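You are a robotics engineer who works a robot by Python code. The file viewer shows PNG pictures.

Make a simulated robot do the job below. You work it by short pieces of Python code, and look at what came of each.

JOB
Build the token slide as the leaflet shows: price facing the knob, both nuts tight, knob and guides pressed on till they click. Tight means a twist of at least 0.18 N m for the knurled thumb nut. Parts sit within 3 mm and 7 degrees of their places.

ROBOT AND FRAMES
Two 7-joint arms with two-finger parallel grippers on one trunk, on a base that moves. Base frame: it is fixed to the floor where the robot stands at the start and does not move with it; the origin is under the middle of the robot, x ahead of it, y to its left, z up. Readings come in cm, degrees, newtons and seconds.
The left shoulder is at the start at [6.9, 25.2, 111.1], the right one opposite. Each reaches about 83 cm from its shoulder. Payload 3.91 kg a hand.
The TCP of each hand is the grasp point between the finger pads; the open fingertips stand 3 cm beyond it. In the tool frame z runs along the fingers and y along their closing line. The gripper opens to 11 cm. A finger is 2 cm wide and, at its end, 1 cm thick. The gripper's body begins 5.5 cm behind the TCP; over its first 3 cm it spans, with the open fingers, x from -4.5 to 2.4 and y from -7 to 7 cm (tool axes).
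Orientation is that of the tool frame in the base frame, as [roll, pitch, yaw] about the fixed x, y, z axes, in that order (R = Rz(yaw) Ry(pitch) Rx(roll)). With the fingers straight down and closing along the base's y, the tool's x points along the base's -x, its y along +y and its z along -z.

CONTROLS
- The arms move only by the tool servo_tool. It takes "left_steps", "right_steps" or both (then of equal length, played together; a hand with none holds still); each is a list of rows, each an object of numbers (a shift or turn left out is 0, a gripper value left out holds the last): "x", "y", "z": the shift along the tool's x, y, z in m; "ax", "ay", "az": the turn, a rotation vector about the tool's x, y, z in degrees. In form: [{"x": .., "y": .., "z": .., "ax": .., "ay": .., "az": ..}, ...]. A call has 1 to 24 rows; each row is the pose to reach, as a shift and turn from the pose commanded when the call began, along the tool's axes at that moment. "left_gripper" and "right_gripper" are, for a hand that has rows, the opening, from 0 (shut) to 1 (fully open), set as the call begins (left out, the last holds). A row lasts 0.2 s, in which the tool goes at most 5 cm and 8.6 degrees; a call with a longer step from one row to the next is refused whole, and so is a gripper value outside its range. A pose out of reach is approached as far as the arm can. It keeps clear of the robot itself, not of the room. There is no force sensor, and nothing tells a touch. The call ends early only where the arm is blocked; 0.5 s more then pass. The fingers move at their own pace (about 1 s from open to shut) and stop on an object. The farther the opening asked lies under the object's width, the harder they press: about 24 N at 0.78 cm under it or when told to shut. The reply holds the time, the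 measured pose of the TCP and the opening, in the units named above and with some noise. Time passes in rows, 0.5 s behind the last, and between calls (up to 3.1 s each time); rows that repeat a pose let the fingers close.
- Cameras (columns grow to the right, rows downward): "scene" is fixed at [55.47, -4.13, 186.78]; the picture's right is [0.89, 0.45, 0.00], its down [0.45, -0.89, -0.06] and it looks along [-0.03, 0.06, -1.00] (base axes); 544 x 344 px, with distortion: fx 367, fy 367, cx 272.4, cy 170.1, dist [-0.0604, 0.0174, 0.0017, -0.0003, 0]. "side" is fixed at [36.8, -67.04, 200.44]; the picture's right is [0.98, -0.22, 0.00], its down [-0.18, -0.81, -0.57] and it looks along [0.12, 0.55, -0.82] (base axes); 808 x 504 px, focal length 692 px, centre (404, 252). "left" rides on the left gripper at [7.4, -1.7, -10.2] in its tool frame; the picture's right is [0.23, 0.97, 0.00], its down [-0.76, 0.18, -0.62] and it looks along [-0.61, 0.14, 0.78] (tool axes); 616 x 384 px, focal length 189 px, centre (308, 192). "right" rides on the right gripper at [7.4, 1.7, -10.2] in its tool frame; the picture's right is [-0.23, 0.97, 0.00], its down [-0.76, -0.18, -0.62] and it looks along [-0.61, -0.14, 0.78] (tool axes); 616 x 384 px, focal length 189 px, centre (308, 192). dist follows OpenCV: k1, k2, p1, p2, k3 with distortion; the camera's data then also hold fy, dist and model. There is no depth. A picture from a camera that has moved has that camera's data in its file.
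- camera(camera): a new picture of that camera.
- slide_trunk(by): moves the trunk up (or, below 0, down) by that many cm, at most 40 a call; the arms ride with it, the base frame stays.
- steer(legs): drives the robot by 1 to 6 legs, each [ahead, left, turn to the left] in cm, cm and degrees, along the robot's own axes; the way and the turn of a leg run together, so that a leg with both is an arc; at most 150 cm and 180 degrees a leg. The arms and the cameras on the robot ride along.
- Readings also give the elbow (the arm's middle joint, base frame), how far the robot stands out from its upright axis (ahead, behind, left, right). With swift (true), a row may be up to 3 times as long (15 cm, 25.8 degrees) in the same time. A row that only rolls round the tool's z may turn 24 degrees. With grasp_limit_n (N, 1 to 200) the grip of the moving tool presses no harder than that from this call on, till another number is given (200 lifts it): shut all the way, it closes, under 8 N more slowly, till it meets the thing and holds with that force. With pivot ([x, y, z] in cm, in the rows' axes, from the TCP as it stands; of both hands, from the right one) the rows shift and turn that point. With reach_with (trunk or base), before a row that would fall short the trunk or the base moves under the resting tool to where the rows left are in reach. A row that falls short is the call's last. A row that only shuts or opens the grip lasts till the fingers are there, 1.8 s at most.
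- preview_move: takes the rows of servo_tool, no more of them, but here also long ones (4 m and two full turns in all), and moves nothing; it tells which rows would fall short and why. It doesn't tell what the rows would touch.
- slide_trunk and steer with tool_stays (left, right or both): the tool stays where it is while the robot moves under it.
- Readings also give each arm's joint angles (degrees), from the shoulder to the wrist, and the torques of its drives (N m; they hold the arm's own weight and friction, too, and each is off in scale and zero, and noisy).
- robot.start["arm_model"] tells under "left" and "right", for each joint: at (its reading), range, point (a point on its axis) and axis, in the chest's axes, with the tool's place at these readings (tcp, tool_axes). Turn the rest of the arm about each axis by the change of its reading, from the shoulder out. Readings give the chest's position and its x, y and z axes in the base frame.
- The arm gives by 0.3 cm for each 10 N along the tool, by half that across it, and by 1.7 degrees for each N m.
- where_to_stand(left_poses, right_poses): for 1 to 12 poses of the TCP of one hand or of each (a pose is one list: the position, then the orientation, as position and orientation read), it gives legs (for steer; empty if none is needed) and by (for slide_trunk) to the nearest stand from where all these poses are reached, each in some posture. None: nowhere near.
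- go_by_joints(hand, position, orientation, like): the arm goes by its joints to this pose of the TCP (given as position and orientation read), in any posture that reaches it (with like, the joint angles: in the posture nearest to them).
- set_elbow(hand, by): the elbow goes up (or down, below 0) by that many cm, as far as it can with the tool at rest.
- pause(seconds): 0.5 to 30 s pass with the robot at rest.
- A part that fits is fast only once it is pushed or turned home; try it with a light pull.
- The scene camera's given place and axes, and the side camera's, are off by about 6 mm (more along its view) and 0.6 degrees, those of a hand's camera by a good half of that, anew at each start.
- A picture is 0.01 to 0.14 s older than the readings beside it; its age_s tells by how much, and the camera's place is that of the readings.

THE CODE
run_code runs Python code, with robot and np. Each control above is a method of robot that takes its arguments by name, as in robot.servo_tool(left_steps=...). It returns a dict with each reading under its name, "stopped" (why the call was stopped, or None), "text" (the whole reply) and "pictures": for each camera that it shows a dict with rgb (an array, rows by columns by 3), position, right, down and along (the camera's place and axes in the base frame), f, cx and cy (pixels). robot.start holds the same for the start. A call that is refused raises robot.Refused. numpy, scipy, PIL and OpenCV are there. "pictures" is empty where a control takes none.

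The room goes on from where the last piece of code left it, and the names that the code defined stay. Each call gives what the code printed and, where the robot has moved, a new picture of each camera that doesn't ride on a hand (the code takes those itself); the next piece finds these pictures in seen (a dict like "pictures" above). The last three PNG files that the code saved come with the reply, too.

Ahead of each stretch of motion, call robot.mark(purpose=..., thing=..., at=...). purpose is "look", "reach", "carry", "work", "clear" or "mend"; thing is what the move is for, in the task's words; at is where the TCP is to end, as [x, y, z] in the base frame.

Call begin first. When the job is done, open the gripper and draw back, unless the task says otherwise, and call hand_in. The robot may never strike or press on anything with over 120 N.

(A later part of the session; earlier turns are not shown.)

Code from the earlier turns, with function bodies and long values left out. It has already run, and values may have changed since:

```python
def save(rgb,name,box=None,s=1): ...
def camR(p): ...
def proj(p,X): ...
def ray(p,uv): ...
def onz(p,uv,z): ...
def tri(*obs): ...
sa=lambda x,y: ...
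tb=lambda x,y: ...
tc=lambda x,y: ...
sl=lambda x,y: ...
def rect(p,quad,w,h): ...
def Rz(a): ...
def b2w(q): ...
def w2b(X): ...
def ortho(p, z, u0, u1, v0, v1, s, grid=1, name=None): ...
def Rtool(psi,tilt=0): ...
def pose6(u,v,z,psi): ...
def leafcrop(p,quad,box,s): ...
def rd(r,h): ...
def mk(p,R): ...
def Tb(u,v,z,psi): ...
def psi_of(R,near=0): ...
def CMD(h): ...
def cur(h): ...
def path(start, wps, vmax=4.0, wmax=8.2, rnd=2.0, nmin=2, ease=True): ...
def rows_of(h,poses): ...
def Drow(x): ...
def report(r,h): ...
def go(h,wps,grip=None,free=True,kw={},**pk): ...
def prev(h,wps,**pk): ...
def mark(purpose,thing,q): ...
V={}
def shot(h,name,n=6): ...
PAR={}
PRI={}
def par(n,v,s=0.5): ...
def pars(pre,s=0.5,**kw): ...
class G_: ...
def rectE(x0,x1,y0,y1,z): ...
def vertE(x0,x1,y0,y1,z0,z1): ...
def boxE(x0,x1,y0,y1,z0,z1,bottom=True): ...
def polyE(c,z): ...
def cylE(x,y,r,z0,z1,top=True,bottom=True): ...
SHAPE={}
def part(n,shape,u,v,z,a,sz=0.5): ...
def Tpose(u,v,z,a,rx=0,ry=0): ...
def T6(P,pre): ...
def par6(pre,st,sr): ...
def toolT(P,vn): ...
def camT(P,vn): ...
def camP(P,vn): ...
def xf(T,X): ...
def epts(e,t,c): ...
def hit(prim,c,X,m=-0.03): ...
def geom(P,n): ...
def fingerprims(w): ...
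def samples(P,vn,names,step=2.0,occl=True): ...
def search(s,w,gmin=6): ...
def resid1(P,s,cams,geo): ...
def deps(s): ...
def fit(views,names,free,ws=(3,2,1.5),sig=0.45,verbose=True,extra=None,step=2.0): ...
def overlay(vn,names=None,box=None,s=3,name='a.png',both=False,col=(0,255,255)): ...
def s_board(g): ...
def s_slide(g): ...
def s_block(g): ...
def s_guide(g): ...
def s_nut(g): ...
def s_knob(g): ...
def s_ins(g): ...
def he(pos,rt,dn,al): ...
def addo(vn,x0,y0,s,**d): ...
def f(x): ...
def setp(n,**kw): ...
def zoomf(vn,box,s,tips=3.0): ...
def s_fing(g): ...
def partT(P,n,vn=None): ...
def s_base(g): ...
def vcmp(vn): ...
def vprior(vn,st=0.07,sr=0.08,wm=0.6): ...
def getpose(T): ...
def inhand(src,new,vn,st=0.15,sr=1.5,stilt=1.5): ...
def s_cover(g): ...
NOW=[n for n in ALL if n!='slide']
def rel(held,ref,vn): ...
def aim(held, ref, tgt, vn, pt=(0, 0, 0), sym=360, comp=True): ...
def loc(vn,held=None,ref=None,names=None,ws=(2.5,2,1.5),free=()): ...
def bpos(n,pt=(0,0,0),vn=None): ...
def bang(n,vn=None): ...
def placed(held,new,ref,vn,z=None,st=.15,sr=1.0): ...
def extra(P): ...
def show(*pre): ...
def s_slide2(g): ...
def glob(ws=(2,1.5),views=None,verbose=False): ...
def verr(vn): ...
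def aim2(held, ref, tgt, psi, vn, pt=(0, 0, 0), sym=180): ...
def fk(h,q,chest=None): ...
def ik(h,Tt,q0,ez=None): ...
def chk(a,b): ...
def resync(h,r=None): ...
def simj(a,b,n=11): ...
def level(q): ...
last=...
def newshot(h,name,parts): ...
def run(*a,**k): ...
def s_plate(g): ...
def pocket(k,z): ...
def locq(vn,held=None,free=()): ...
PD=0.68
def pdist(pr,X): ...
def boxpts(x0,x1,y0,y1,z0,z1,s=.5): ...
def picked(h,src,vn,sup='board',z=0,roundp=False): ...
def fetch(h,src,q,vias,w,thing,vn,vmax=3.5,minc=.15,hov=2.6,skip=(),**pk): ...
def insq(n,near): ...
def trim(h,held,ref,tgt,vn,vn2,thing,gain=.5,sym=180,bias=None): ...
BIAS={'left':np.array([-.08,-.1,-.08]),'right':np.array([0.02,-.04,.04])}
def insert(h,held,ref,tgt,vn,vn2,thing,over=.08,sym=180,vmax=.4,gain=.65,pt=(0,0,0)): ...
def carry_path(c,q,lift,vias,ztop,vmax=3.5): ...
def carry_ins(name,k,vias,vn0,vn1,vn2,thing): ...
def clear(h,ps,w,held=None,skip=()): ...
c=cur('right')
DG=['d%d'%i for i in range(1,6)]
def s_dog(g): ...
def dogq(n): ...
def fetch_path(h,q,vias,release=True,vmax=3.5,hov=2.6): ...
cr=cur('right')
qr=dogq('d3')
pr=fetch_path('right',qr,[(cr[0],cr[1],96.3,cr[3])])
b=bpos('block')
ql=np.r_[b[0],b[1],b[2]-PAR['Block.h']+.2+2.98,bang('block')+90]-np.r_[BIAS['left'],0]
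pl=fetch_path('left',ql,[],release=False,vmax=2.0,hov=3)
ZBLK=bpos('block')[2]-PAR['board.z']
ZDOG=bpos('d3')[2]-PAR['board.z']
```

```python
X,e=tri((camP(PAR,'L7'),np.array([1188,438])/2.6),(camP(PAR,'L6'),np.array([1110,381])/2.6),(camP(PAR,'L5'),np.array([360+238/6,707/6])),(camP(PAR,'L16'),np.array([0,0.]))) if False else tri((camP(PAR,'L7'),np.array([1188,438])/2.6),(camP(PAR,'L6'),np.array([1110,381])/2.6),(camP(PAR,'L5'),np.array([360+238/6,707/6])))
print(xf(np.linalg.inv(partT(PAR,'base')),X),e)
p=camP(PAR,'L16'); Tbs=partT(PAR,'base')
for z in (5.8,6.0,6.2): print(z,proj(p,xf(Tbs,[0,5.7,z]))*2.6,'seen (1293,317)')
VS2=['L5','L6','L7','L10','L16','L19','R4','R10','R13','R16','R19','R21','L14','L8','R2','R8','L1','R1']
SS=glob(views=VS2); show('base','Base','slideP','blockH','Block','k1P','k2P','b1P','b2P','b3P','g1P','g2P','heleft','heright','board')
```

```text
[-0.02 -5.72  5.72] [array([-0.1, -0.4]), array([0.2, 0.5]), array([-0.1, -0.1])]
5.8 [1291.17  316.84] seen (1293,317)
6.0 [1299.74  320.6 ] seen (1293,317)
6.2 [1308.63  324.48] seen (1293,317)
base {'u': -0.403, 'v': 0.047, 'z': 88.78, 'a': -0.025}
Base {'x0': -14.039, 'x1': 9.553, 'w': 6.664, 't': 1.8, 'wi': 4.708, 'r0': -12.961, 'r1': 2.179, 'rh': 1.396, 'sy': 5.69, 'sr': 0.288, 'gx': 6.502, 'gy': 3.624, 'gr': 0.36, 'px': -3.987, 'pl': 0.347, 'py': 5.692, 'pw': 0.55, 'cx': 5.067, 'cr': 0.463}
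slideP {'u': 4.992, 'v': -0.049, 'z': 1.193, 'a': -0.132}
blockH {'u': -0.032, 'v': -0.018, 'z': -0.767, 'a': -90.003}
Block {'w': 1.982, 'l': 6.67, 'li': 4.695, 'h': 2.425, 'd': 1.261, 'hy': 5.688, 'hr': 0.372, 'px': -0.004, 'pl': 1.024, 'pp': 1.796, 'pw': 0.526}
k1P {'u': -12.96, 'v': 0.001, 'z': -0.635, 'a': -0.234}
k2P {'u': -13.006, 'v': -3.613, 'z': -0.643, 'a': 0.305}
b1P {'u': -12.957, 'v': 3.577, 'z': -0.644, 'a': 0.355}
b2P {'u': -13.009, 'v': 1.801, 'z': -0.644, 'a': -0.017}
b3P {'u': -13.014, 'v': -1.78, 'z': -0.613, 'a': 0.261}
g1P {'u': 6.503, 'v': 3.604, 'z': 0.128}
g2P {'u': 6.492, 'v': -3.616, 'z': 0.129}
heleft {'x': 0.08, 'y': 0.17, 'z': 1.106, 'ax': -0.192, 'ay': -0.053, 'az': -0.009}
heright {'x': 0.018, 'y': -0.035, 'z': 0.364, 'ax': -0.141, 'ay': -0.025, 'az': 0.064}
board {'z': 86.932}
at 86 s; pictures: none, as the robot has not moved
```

```python
HB=2.42
q=aim2('blockH','base',(0,0,5.8+.45+HB,0),-90,'L19'); q[:3]-=BIAS['left']; c=cur('left'); print(q)
ps=path(c,[(c[0],c[1],94.5,c[3]-3),(-8.5,10,98.8,-25),(-2,2,99.6,-80),(q[0],q[1],q[2]+.9,q[3])],vmax=3,rnd=2,ease=False); ps.insert(0,c+(ps[0]-c)*.4); ps+=[q+[0,0,dz,0] for dz in(.45,.15,0)]
assert clear('left',ps,3.96,'blockH')>.2
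mark('carry','blue block',q); run(left=ps)
for a in('rx','ry'): PRI['blockH.'+a]=(0,.3)
newshot('left','L20',NOW+['blockH']); locq('L20'); print(rel('blockH','base','L20'))
fit(['L19','L20'],NOW+['blockH'],['vL19','vL20','blockH'],ws=(1.5,),extra=extra); print(rel('blockH','base','L20'))
overlay('L20',s=2.6,name='a.png',both=True); overlay('L20',box=(280,20,390,120),s=7.5,name='b.png',both='h');
```

```text
[ -0.3    0.11  98.3  -90.02]
clearance {'base': (0.32, 15)} rows 16
left t 90.0 cmd [ -0.3    0.11  98.3  -90.02] err [-0.09 -0.11 -0.02] rot [-0.    0.1   0.12] w 3.96 
   q [122.6, 12.9, -85.2, 86.0, 93.5, -95.9, -16.4] tq [18.05, 0.53, 9.31, -1.02, 0.28, -0.2, 0.04] elb [-12.  28. 114.]
L20 verr [-0.09 -0.06 -0.07  0.  ]
[  -0.01    0.04    8.68 -180.     -0.02    0.09]
n 3832 med|e| 0.19 {'L19': 0.19, 'L20': 0.2}
   vL19 x=0.067(5) y=-0.167(4) z=0.024(8) ax=0.165(31) ay=-0.252(42) az=-0.031(22)
   blockH u=-0.027(3) v=-0.018(5) z=-0.760(7) a=-90.009(41) rx=-0.267(84) ry=0.173(189)
   vL20 x=-0.062(9) y=-0.086(9) z=0.072(8) ax=-0.086(46) ay=0.024(56) az=-0.004(21)
[ -0.01   0.03   8.69 180.    -0.29   0.26]
at 90 s; pictures: scene, side, a.png, b.png
```

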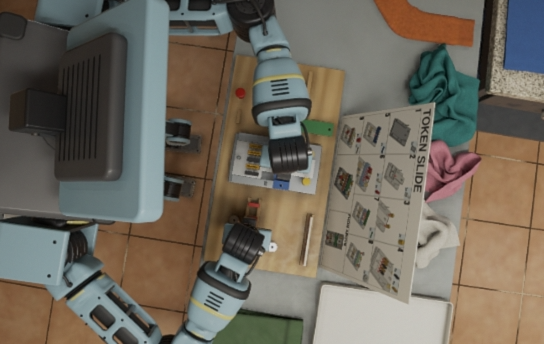

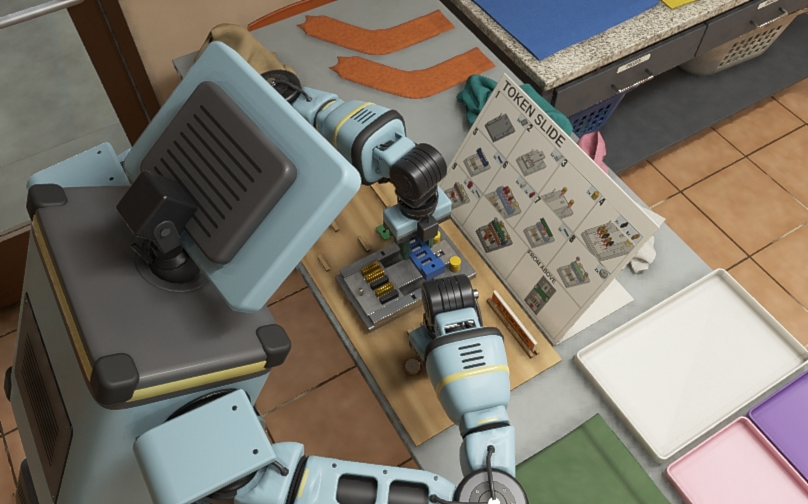

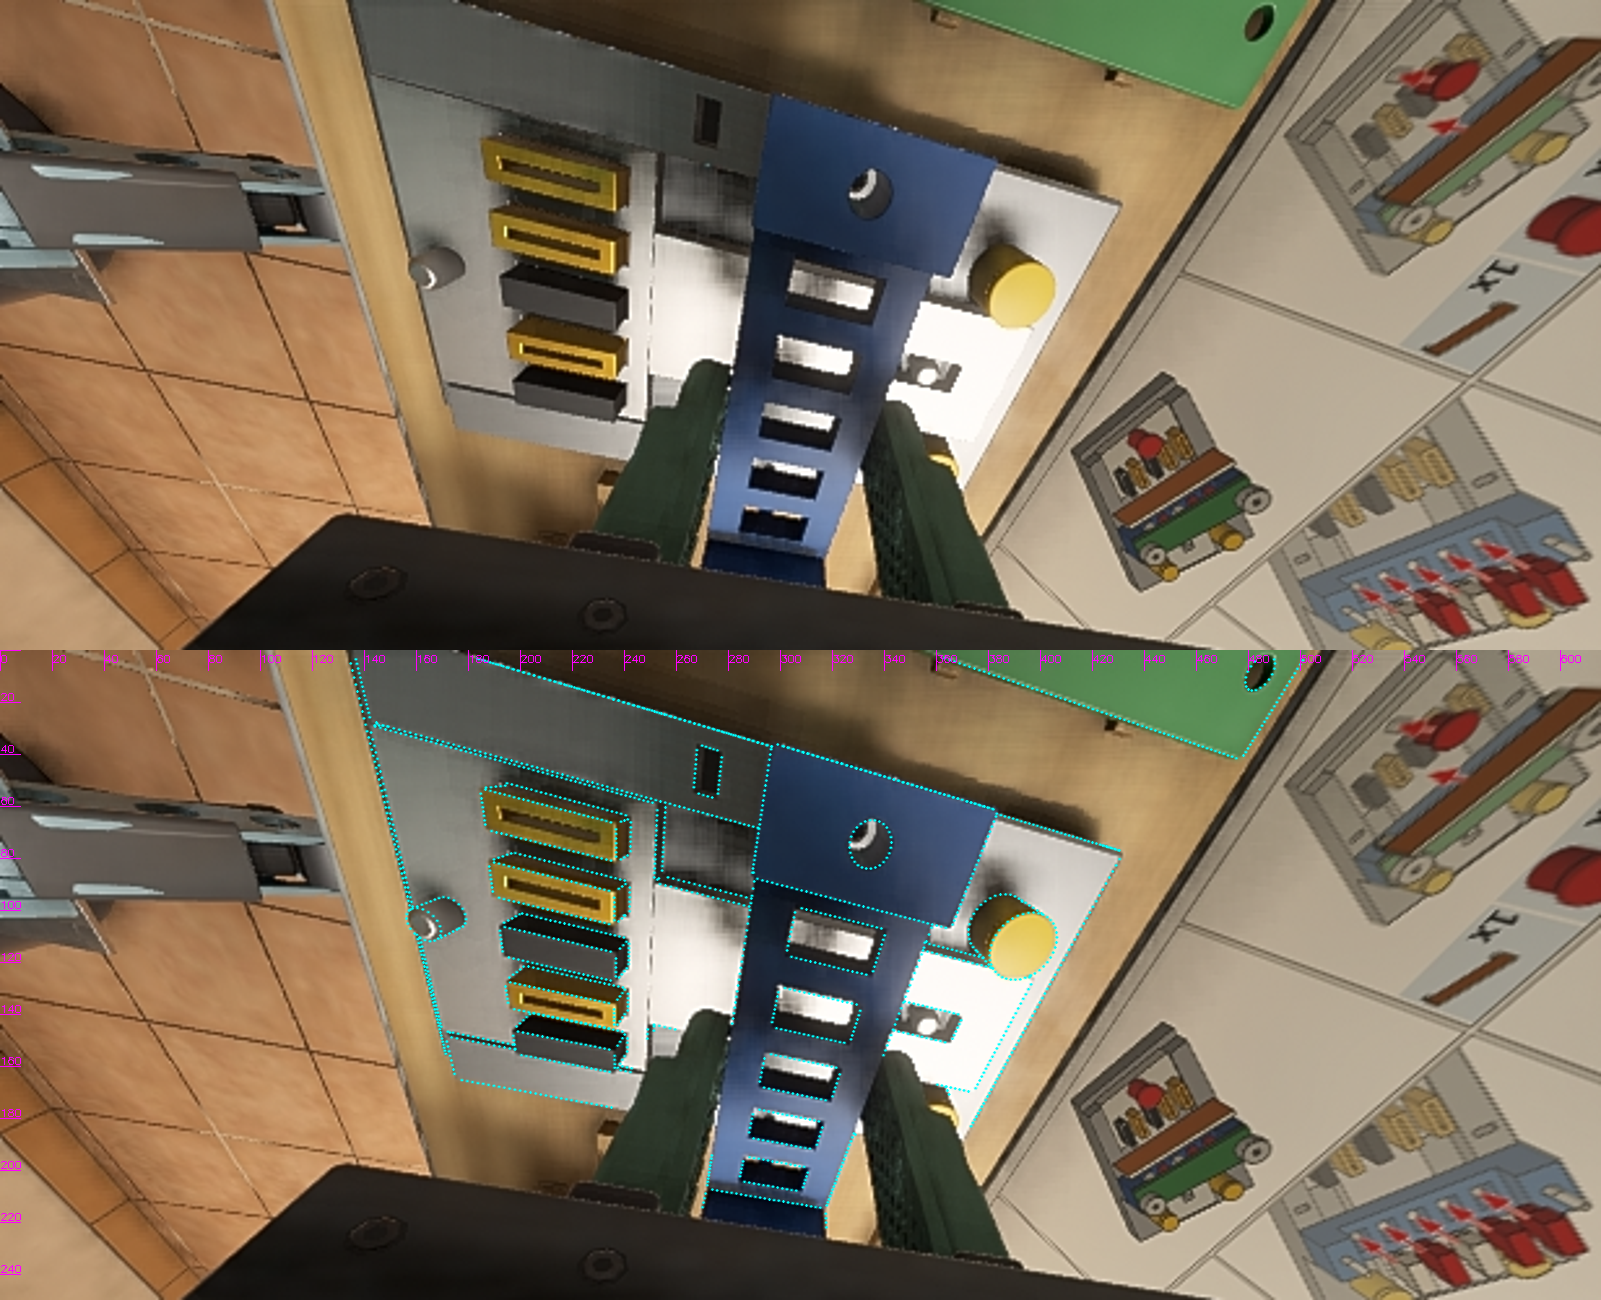

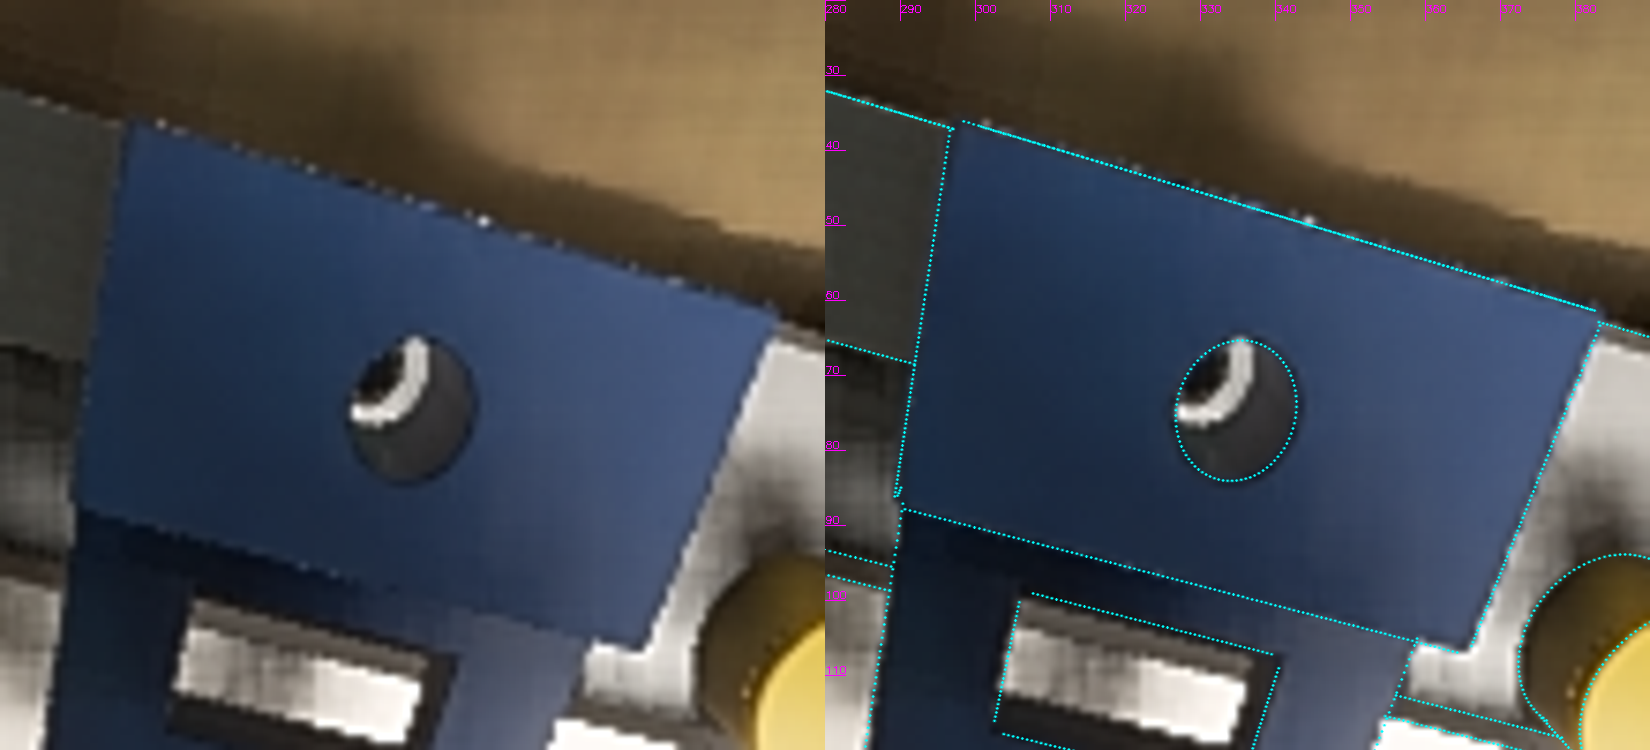

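```python
e=insert('left','blockH','base',(0,0,5.0+HB,0),'L20','L21','blue block',over=0,vmax=.45,gain=.8)
if e[2]<5.2+HB and abs(verr('L21')[2])<.2:
    e=insert('left','blockH','base',(0,0,1.4+HB,0),'L21','L22','blue block',over=.06,vmax=.9,gain=.7)
overlay('L22' if 'L22' in V else 'L21',s=2.6,name='a.png',both=True);
```

```text
left t 91.1 cmd [ -0.3    0.09  97.04 -90.02] err [-0.04 -0.12 -0.05] rot [-0.    0.2   0.12] w 3.96 
   q [121.5, 12.9, -85.8, 86.1, 92.5, -95.0, -16.4] tq [18.5, 1.25, 9.01, -1.03, 0.11, -0.08, 0.08] elb [-12.  28. 113.]
L21 verr [-0.03 -0.04 -0.02  0.  ]
rel [  0.06   0.02   7.48 180.    -0.24   0.14] tgt [0.   0.   7.42]
left t 92.7 cmd [ -0.34   0.08  93.38 -90.02] err [-0.1  -0.15  0.1 ] rot [-0.3   0.2   0.12] w 3.96 
   q [119.7, 13.2, -89.0, 87.0, 90.9, -91.1, -16.0] tq [16.62, 0.19, 8.27, -0.15, 0.25, -0.05, 0.1] elb [-12.  29. 111.]
L22 verr [-0.05 -0.12  0.04  0.04]
rel [  -0.01   -0.06    3.88 -179.96   -0.04    0.07] tgt [0.   0.   3.82]
at 93 s; pictures: scene, side, a.png
```

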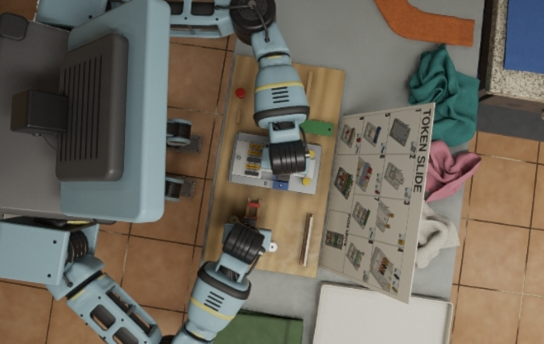

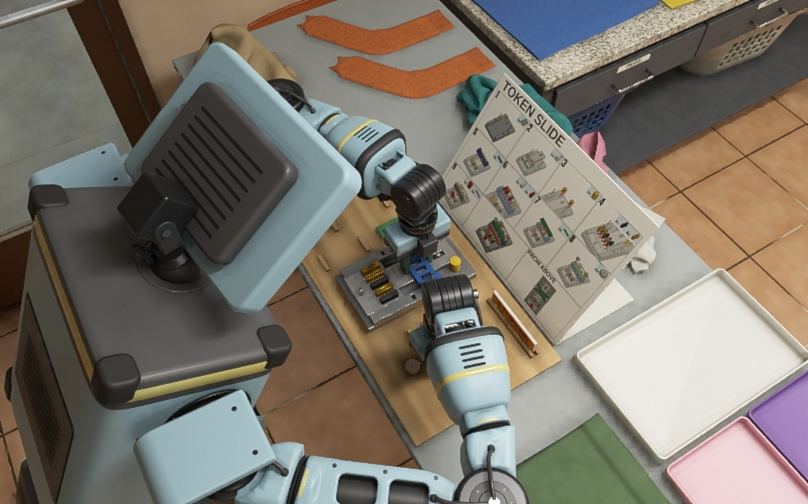

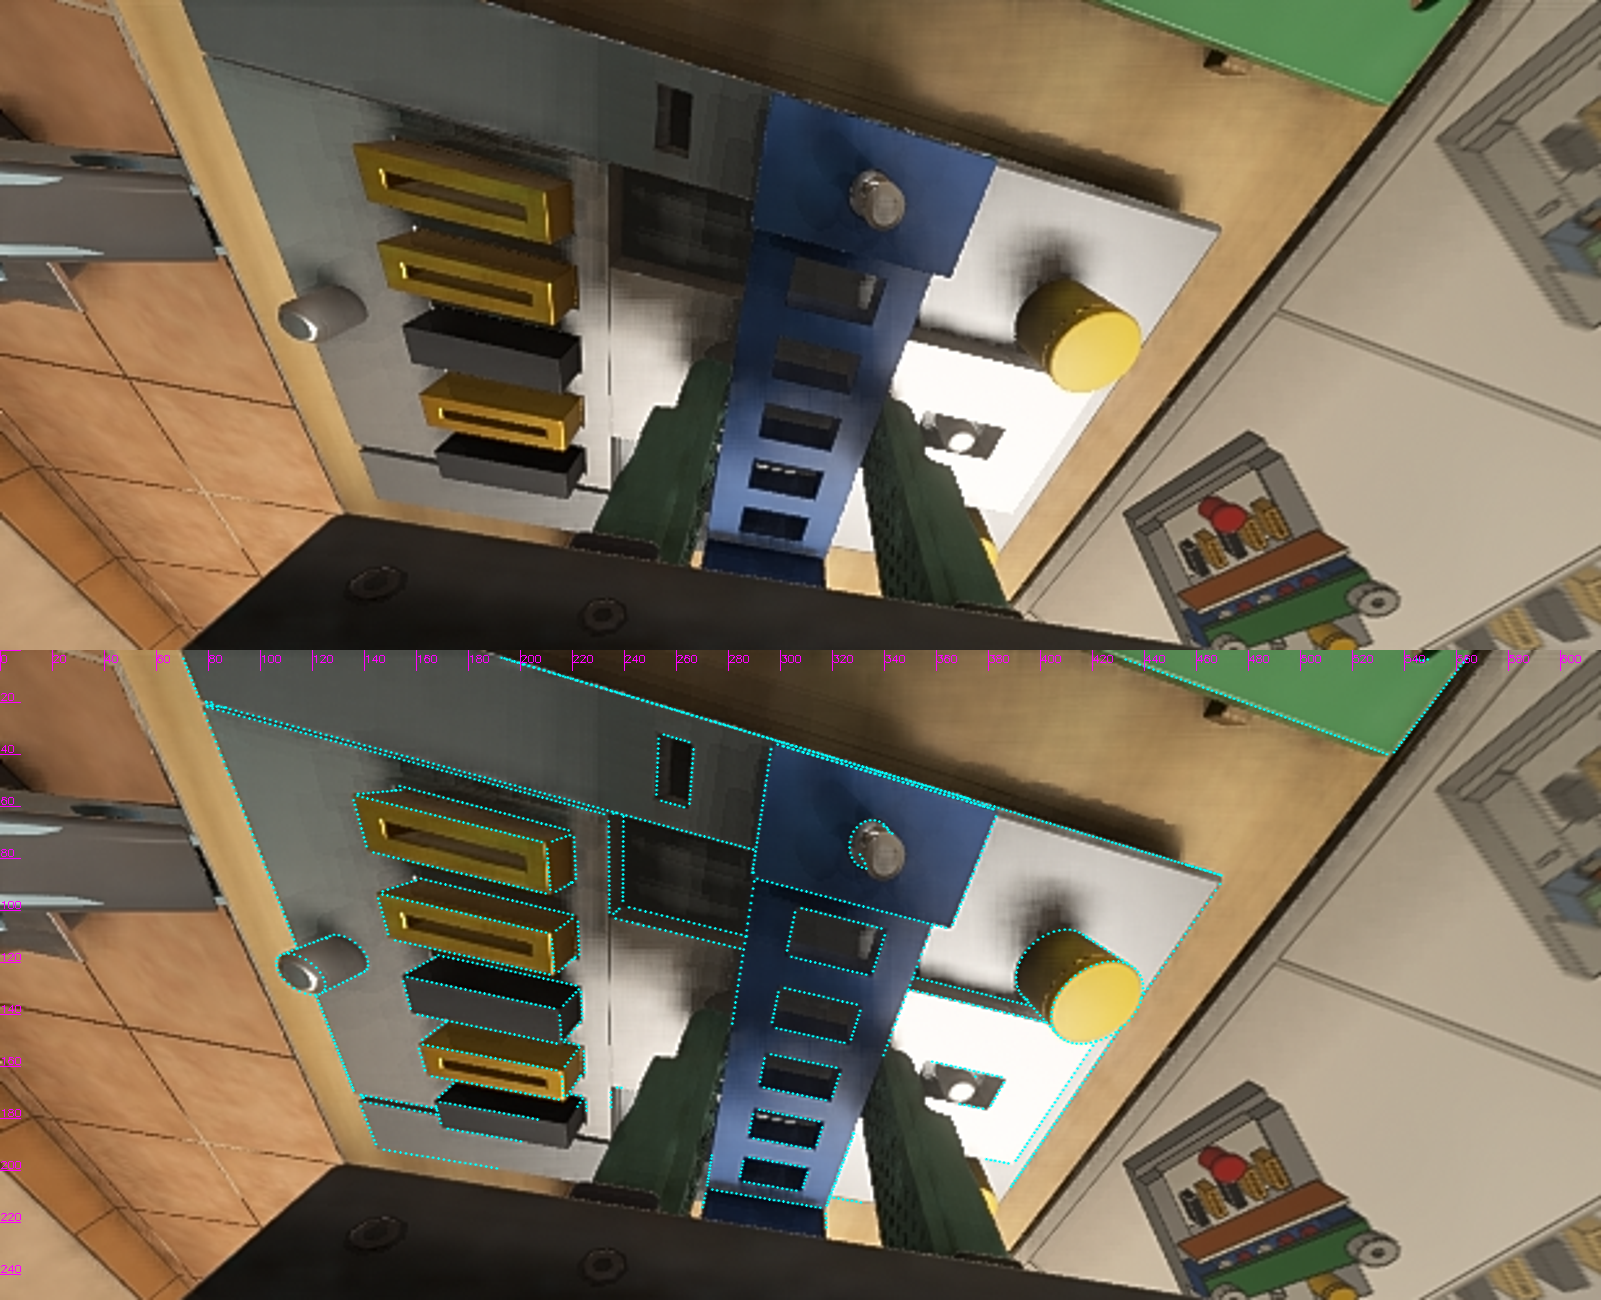

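```python
placed('blockH','blockP','base','L22'); setp('blockP',a=PAR['blockP.a']+180*np.round(-PAR['blockP.a']/180))
def slot(k,z): return (0,k*PAR['Block.pp'],z,0)
DSEAT=-PAR['Block.d']+PAR['Dog.t']; DHOV=-PAR['Block.d']+2.4+.4
cl=cur('left')
pl=[cl]+path(cl,[(cl[0],cl[1],98.3,cl[3]),(2,11,100,-50),(4.9,21.5,98,0)],vmax=3.5,rnd=2)
assert clear('left',pl,5.0)>.15
q=aim2('d3H','blockP',slot(1,DHOV),90,'R21'); q[:3]-=BIAS['right']; cr=cur('right')
pr=carry_path(cr,q,96,[(-2.5,-8,100.2,q[3])],99.6,vmax=3.0); pr=[cr]*3+pr
assert clear('right',pr,2.9,'d3H')>.15
n=max(len(pl),len(pr)); A=np.array(pl+[pl[-1]]*(n-len(pl))); Bb=np.array(pr+[pr[-1]]*(n-len(pr))); print('hand gap',np.linalg.norm((A-Bb)[:,:2],axis=1).round(0))
assert np.linalg.norm((A-Bb)[:,:2],axis=1).min()>17.5
mark('carry','red dog',q); run(left=pl,right=pr,lg=5.0)
newshot('right','R22',NOW+['d3H']); locq('R22',free=['blockP']); show('blockP'); print(rel('d3H','blockP','R22'),slot(1,DHOV))
overlay('R22',s=2.6,name='a.png',both=True); overlay('R22',box=(240,90,380,220),s=6,name='b.png',both='h');
```

```text
clearance {'slideP': (0.87, 1), 'blockP': (0.45, 1)} rows 15
clearance {'base': (0.77, 10), 'blockP': (0.37, 17)} rows 18
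hand gap [20. 20. 21. 23. 25. 26. 26. 25. 24. 23. 22. 21. 20. 20. 20. 20. 20. 20.]
left t 96.7 cmd [ 4.9 21.5 98.   0. ] err [-0.04  0.11 -0.32] rot [-0.3 -0.  -0. ] w 4.95 
   q [123.5, 39.4, -87.1, 88.4, 93.6, -95.7, 49.3] tq [17.81, -0.2, 8.61, -1.01, 0.24, -0.11, 0.01] elb [-17.  43. 114.]
right t 96.7 cmd [-0.45  1.72 96.27 89.97] err [ 0.05 -0.15 -0.08] rot [ 0.2   0.1  -0.07] w 2.9 
   q [119.0, 6.0, -83.1, 80.4, 89.1, -96.7, -15.7] tq [24.94, -1.22, 9.6, 0.73, -0.17, -0.16, -0.04] elb [-11. -27. 112.]
R22 verr [ 0.05 -0.04 -0.04 -0.08]
blockP {'u': -0.012, 'v': -0.06, 'z': 3.878, 'a': 0.041}
[ 0.01  1.76  1.47 -0.09  0.17 -0.01] (0, 1.7957532050749756, 1.5386494670707225, 0)
at 97 s; pictures: scene, side, a.png, b.png
```

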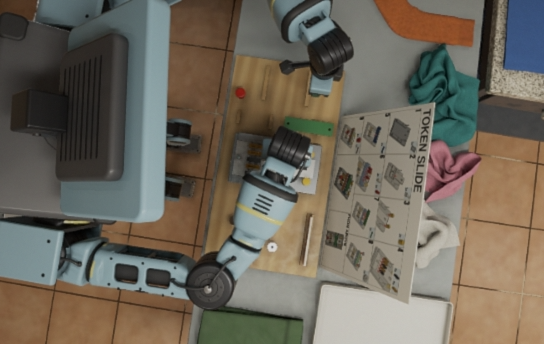

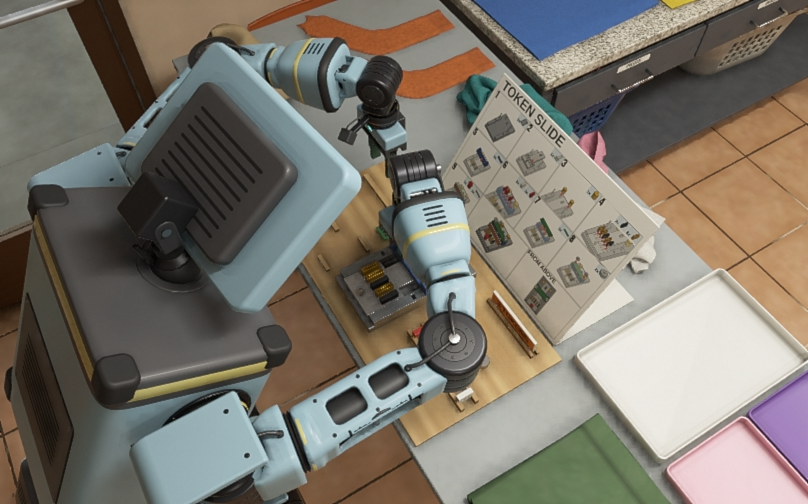

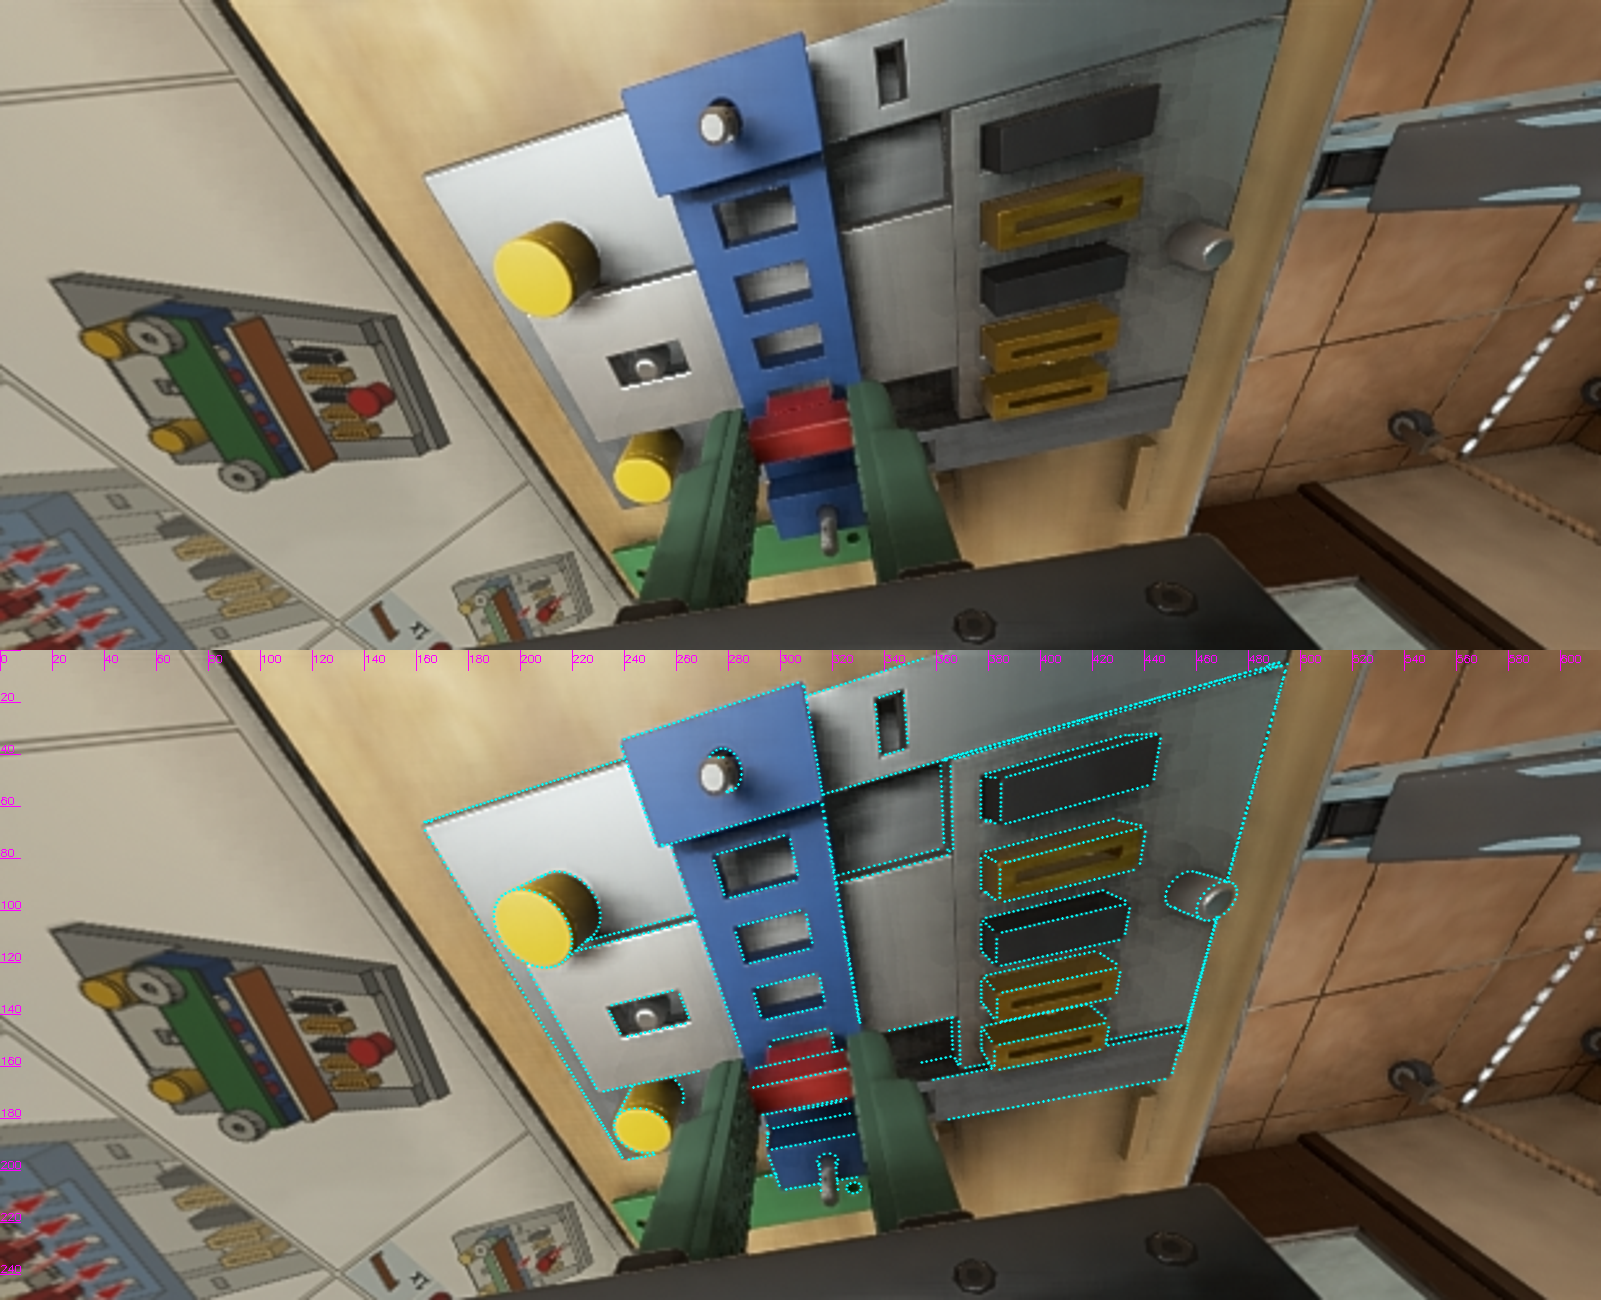

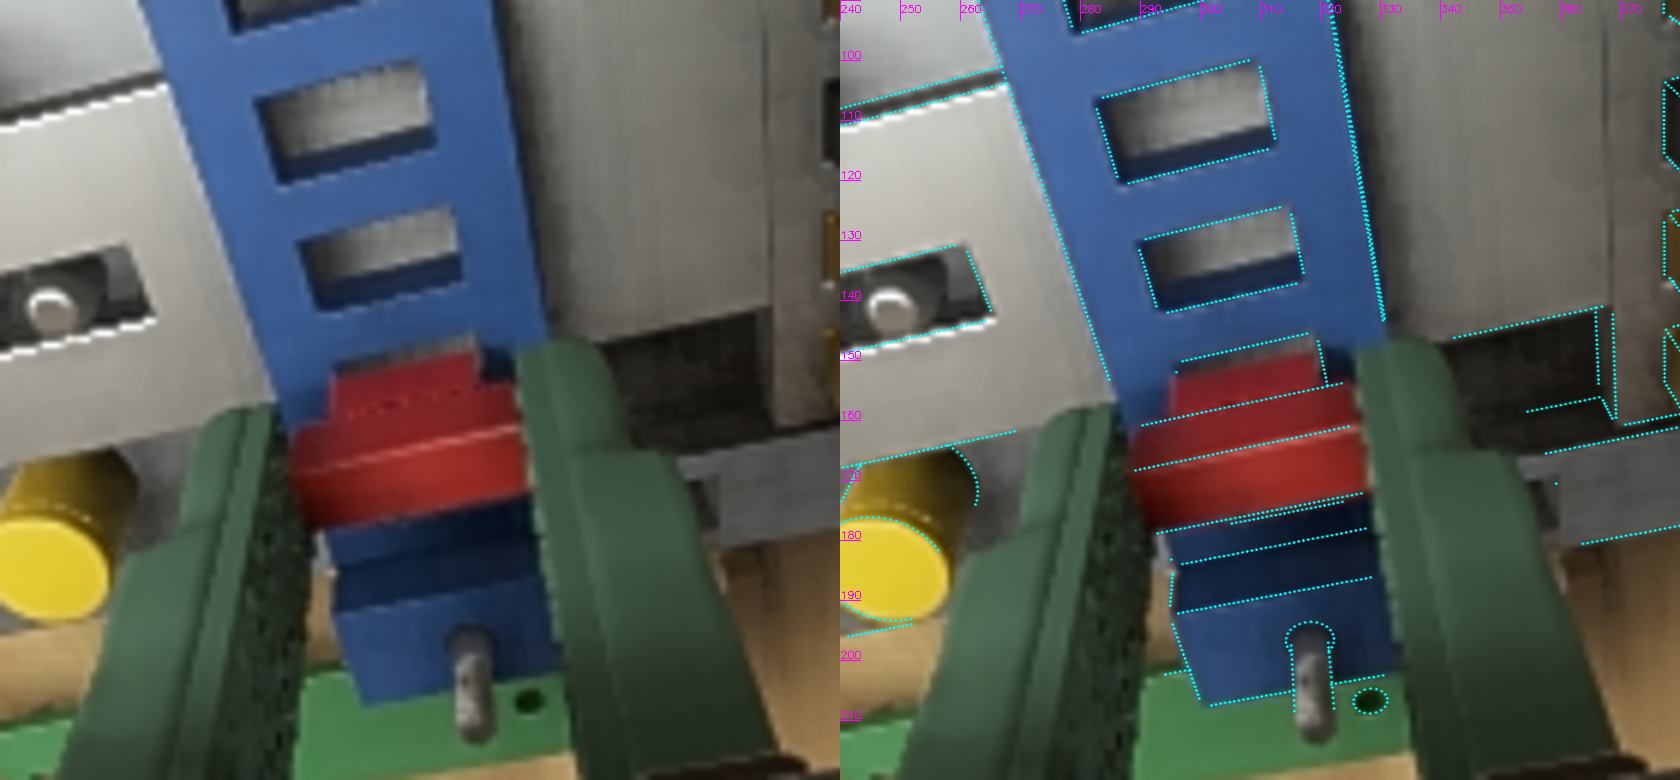

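```python
print([(PAR['blockP.'+a],PRI['blockP.'+a]) for a in 'uvza'])
e=insert('right','d3H','blockP',slot(1,DSEAT),'R22','R23','red dog',over=.06)
overlay('R23',box=(240,90,380,220),s=6,name='b.png',both='h');
```

```text
[(-0.012170454928344402, (-0.010643725466621845, 0.15)), (-0.060121323217699675, (-0.06345040031206928, 0.15)), (3.877698978153002, (3.8787766403366675, 0.2)), (0.04142721420262901, (0.03930140870829746, 1.0))]
right t 98.3 cmd [-0.46  1.74 94.53 90.05] err [-0.03 -0.03 -0.01] rot [ 0.2  -0.   -0.15] w 2.9 
   q [117.5, 6.1, -83.9, 80.9, 87.8, -95.6, -15.5] tq [22.67, -1.39, 8.51, 0.85, -0.23, -0.04, -0.03] elb [-12. -27. 111.]
R23 verr [-0.   -0.04  0.15 -0.16]
rel [-0.05  1.78 -0.08 -0.07  0.09  0.03] tgt [ 0.    1.8  -0.15]
at 98 s; pictures: scene, side, b.png
```

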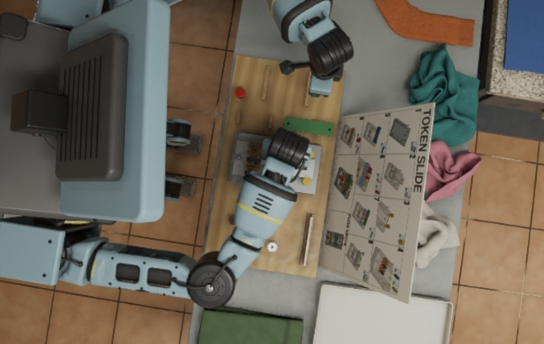

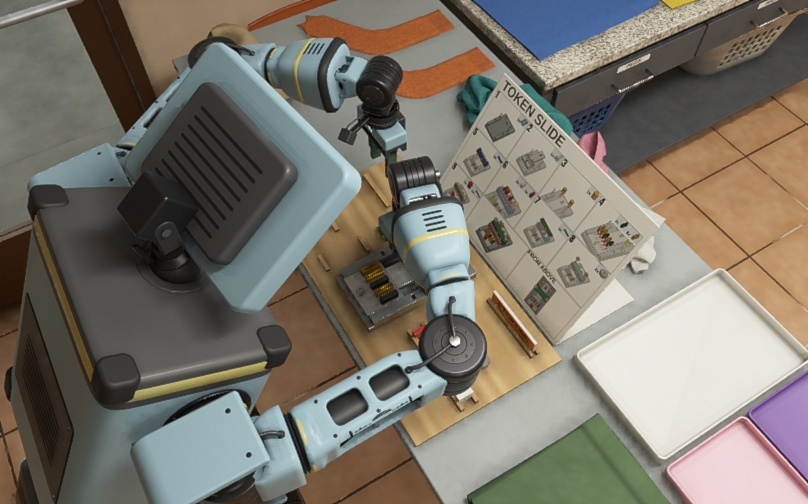

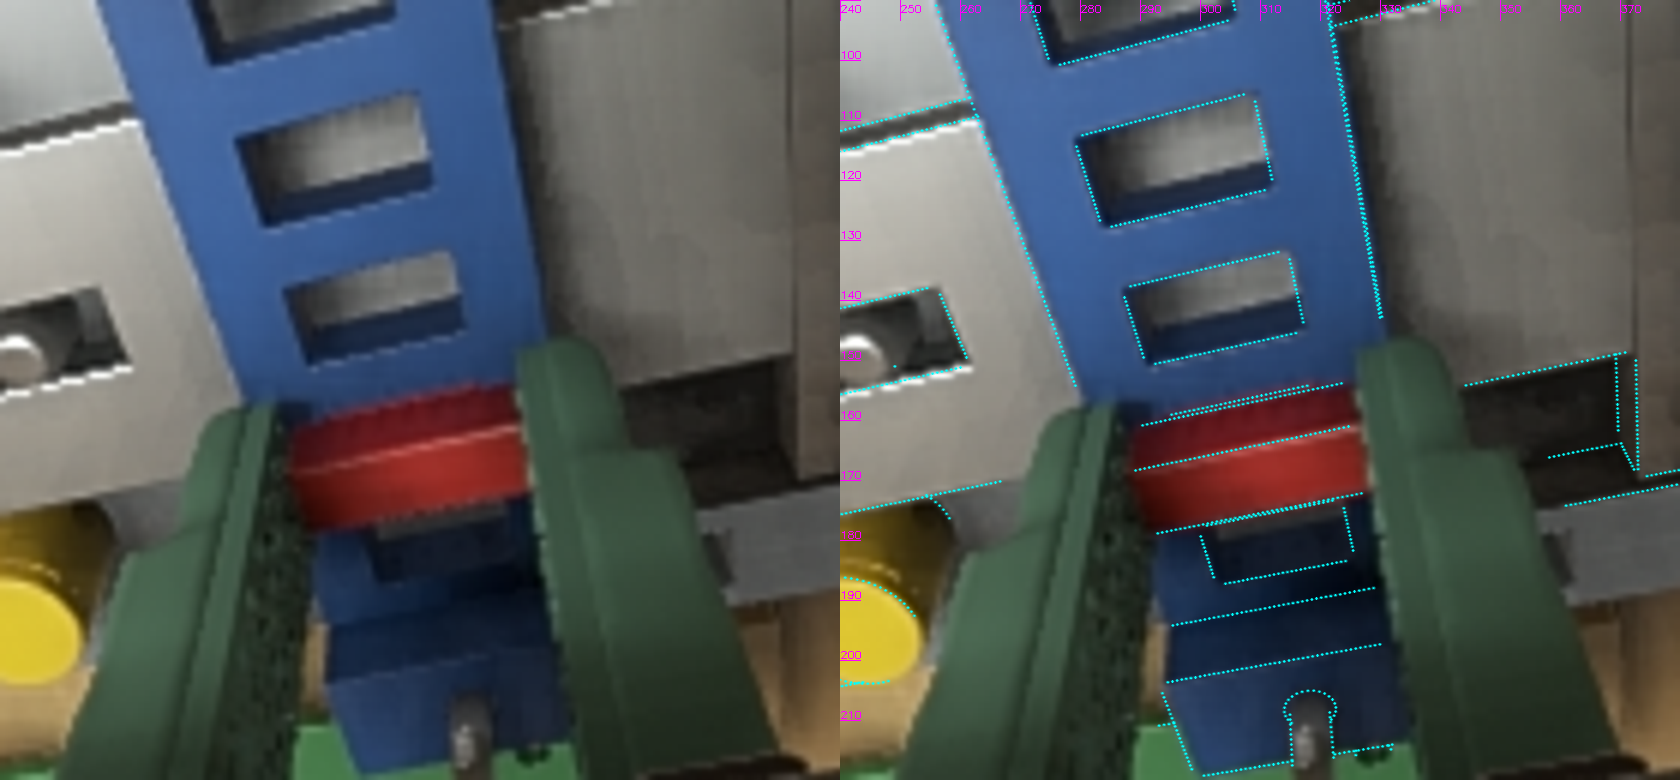

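```python
DSEAT=-.1
placed('d3H','d3P','blockP','R23',z=DSEAT)
def dog(name,k,off,thing,tag):
    c=cur('right'); q=dogq(name)+[0,-off,0,0]; ps=fetch_path('right',q,[(c[0],c[1],98.2,c[3]),(-3.2,min(c[1]-5,-7),98.4,90)])
    if clear('right',ps,3.9)<.15: raise RuntimeError('too close')
    mark('reach',thing,q); run(right=ps,rg=3.9); run(right=[cur('right')],rg=0,quiet=True); w=last['right_gripper_width']; print('w',w)
    picked('right',name,tag+'a',z=bpos(name)[2]-PAR['board.z']); hd=name+'H'; assert 2.8<w<3.05
    q=aim2(hd,'blockP',slot(k,DHOV),90,tag+'a'); q[:3]-=BIAS['right']; c=cur('right')
    ps=carry_path(c,q,95.5,[(-3.2,min(q[1]-3,-7.5),100,q[3])],99.8,vmax=3.3)
    if clear('right',ps,2.9,hd)<.15: raise RuntimeError('too close')
    mark('carry',thing,q); run(right=ps); vn=tag+'b'
    newshot('right',vn,NOW+[hd]); locq(vn,free=['blockP']); e=rel(hd,'blockP',vn); print(e,np.round(slot(k,DHOV),2))
    if e[2]<DHOV-.3 or np.abs(e[:2]-slot(k,0)[:2]).max()>.4: raise RuntimeError('look first')
    if np.abs(e[:2]-slot(k,0)[:2]).max()>.15:
        e=trim('right',hd,'blockP',slot(k,DHOV-.2),vn,vn+'2',thing,bias=BIAS['right']); vn+='2'
    e=insert('right',hd,'blockP',slot(k,DSEAT),vn,tag+'c',thing,over=.05)
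    save(np.hstack([overlay(n,box=(250,100,370,220),s=4.5,name=None) for n in (tag+'a',vn,tag+'c')]),tag+'.png')
    assert e[2]<DSEAT+.15
    placed(hd,name+'P','blockP',tag+'c',z=DSEAT)
dog('d2',2,.3,'red dog','R24')
```

```text
clearance {'base': (0.37, 5), 'n1': (0.44, 11), 'd2': (0.44, 9), 'blockP': (0.78, 1), 'd3P': (0.43, 1)} rows 12
right t 101.2 cmd [ -6.64 -15.65  91.46  90.  ] err [0.03 0.09 0.04] rot [ 0.2 -0.  -0.1] w 3.9 
   q [113.5, 38.2, -84.4, 114.4, 87.0, -93.7, -14.2] tq [21.15, -1.65, 9.62, 1.14, -0.18, -0.18, 0.01] elb [-17. -45. 109.]
w 2.91
d2H {'u': 0.224, 'v': -0.0, 'z': -2.221, 'a': -90.533}
R24a verr [ 0.03  0.07  0.07 -0.02] rel [ -3.95 -15.43   2.38  -0.57   0.19   0.01]
clearance {'base': (1.14, 5), 'n1': (1.19, 0), 'blockP': (0.37, 12), 'd3P': (0.83, 12)} rows 13
right t 104.7 cmd [-0.45  3.35 96.39 90.55] err [ 0.08  0.   -0.02] rot [ 0.1   0.   -0.05] w 2.91 
   q [121.0, 3.1, -84.2, 77.4, 90.5, -96.0, -16.2] tq [24.75, -1.61, 9.5, 0.95, -0.15, -0.16, 0.01] elb [-12. -25. 112.]
R24b verr [ 0.1   0.01  0.06 -0.18]
[ 0.1   3.61  1.58 -0.34  0.08 -0.14] [0.   3.59 1.54 0.  ]
right t 106.4 cmd [-0.53  3.34 94.69 90.89] err [-0.05 -0.04  0.15] rot [ 0.2  -0.2   0.01] w 2.91 
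   q [119.4, 3.6, -85.0, 78.6, 89.1, -94.8, -16.0] tq [22.34, -2.21, 8.5, 1.19, 0.61, -0.47, -0.09] elb [-12. -26. 111.]
R24c verr [ 0.03 -0.04  0.12 -0.05]
rel [-0.05  3.55 -0.06  0.13  0.1  -0.23] tgt [ 0.    3.59 -0.1 ]
at 106 s; pictures: scene, side, R24.png
```

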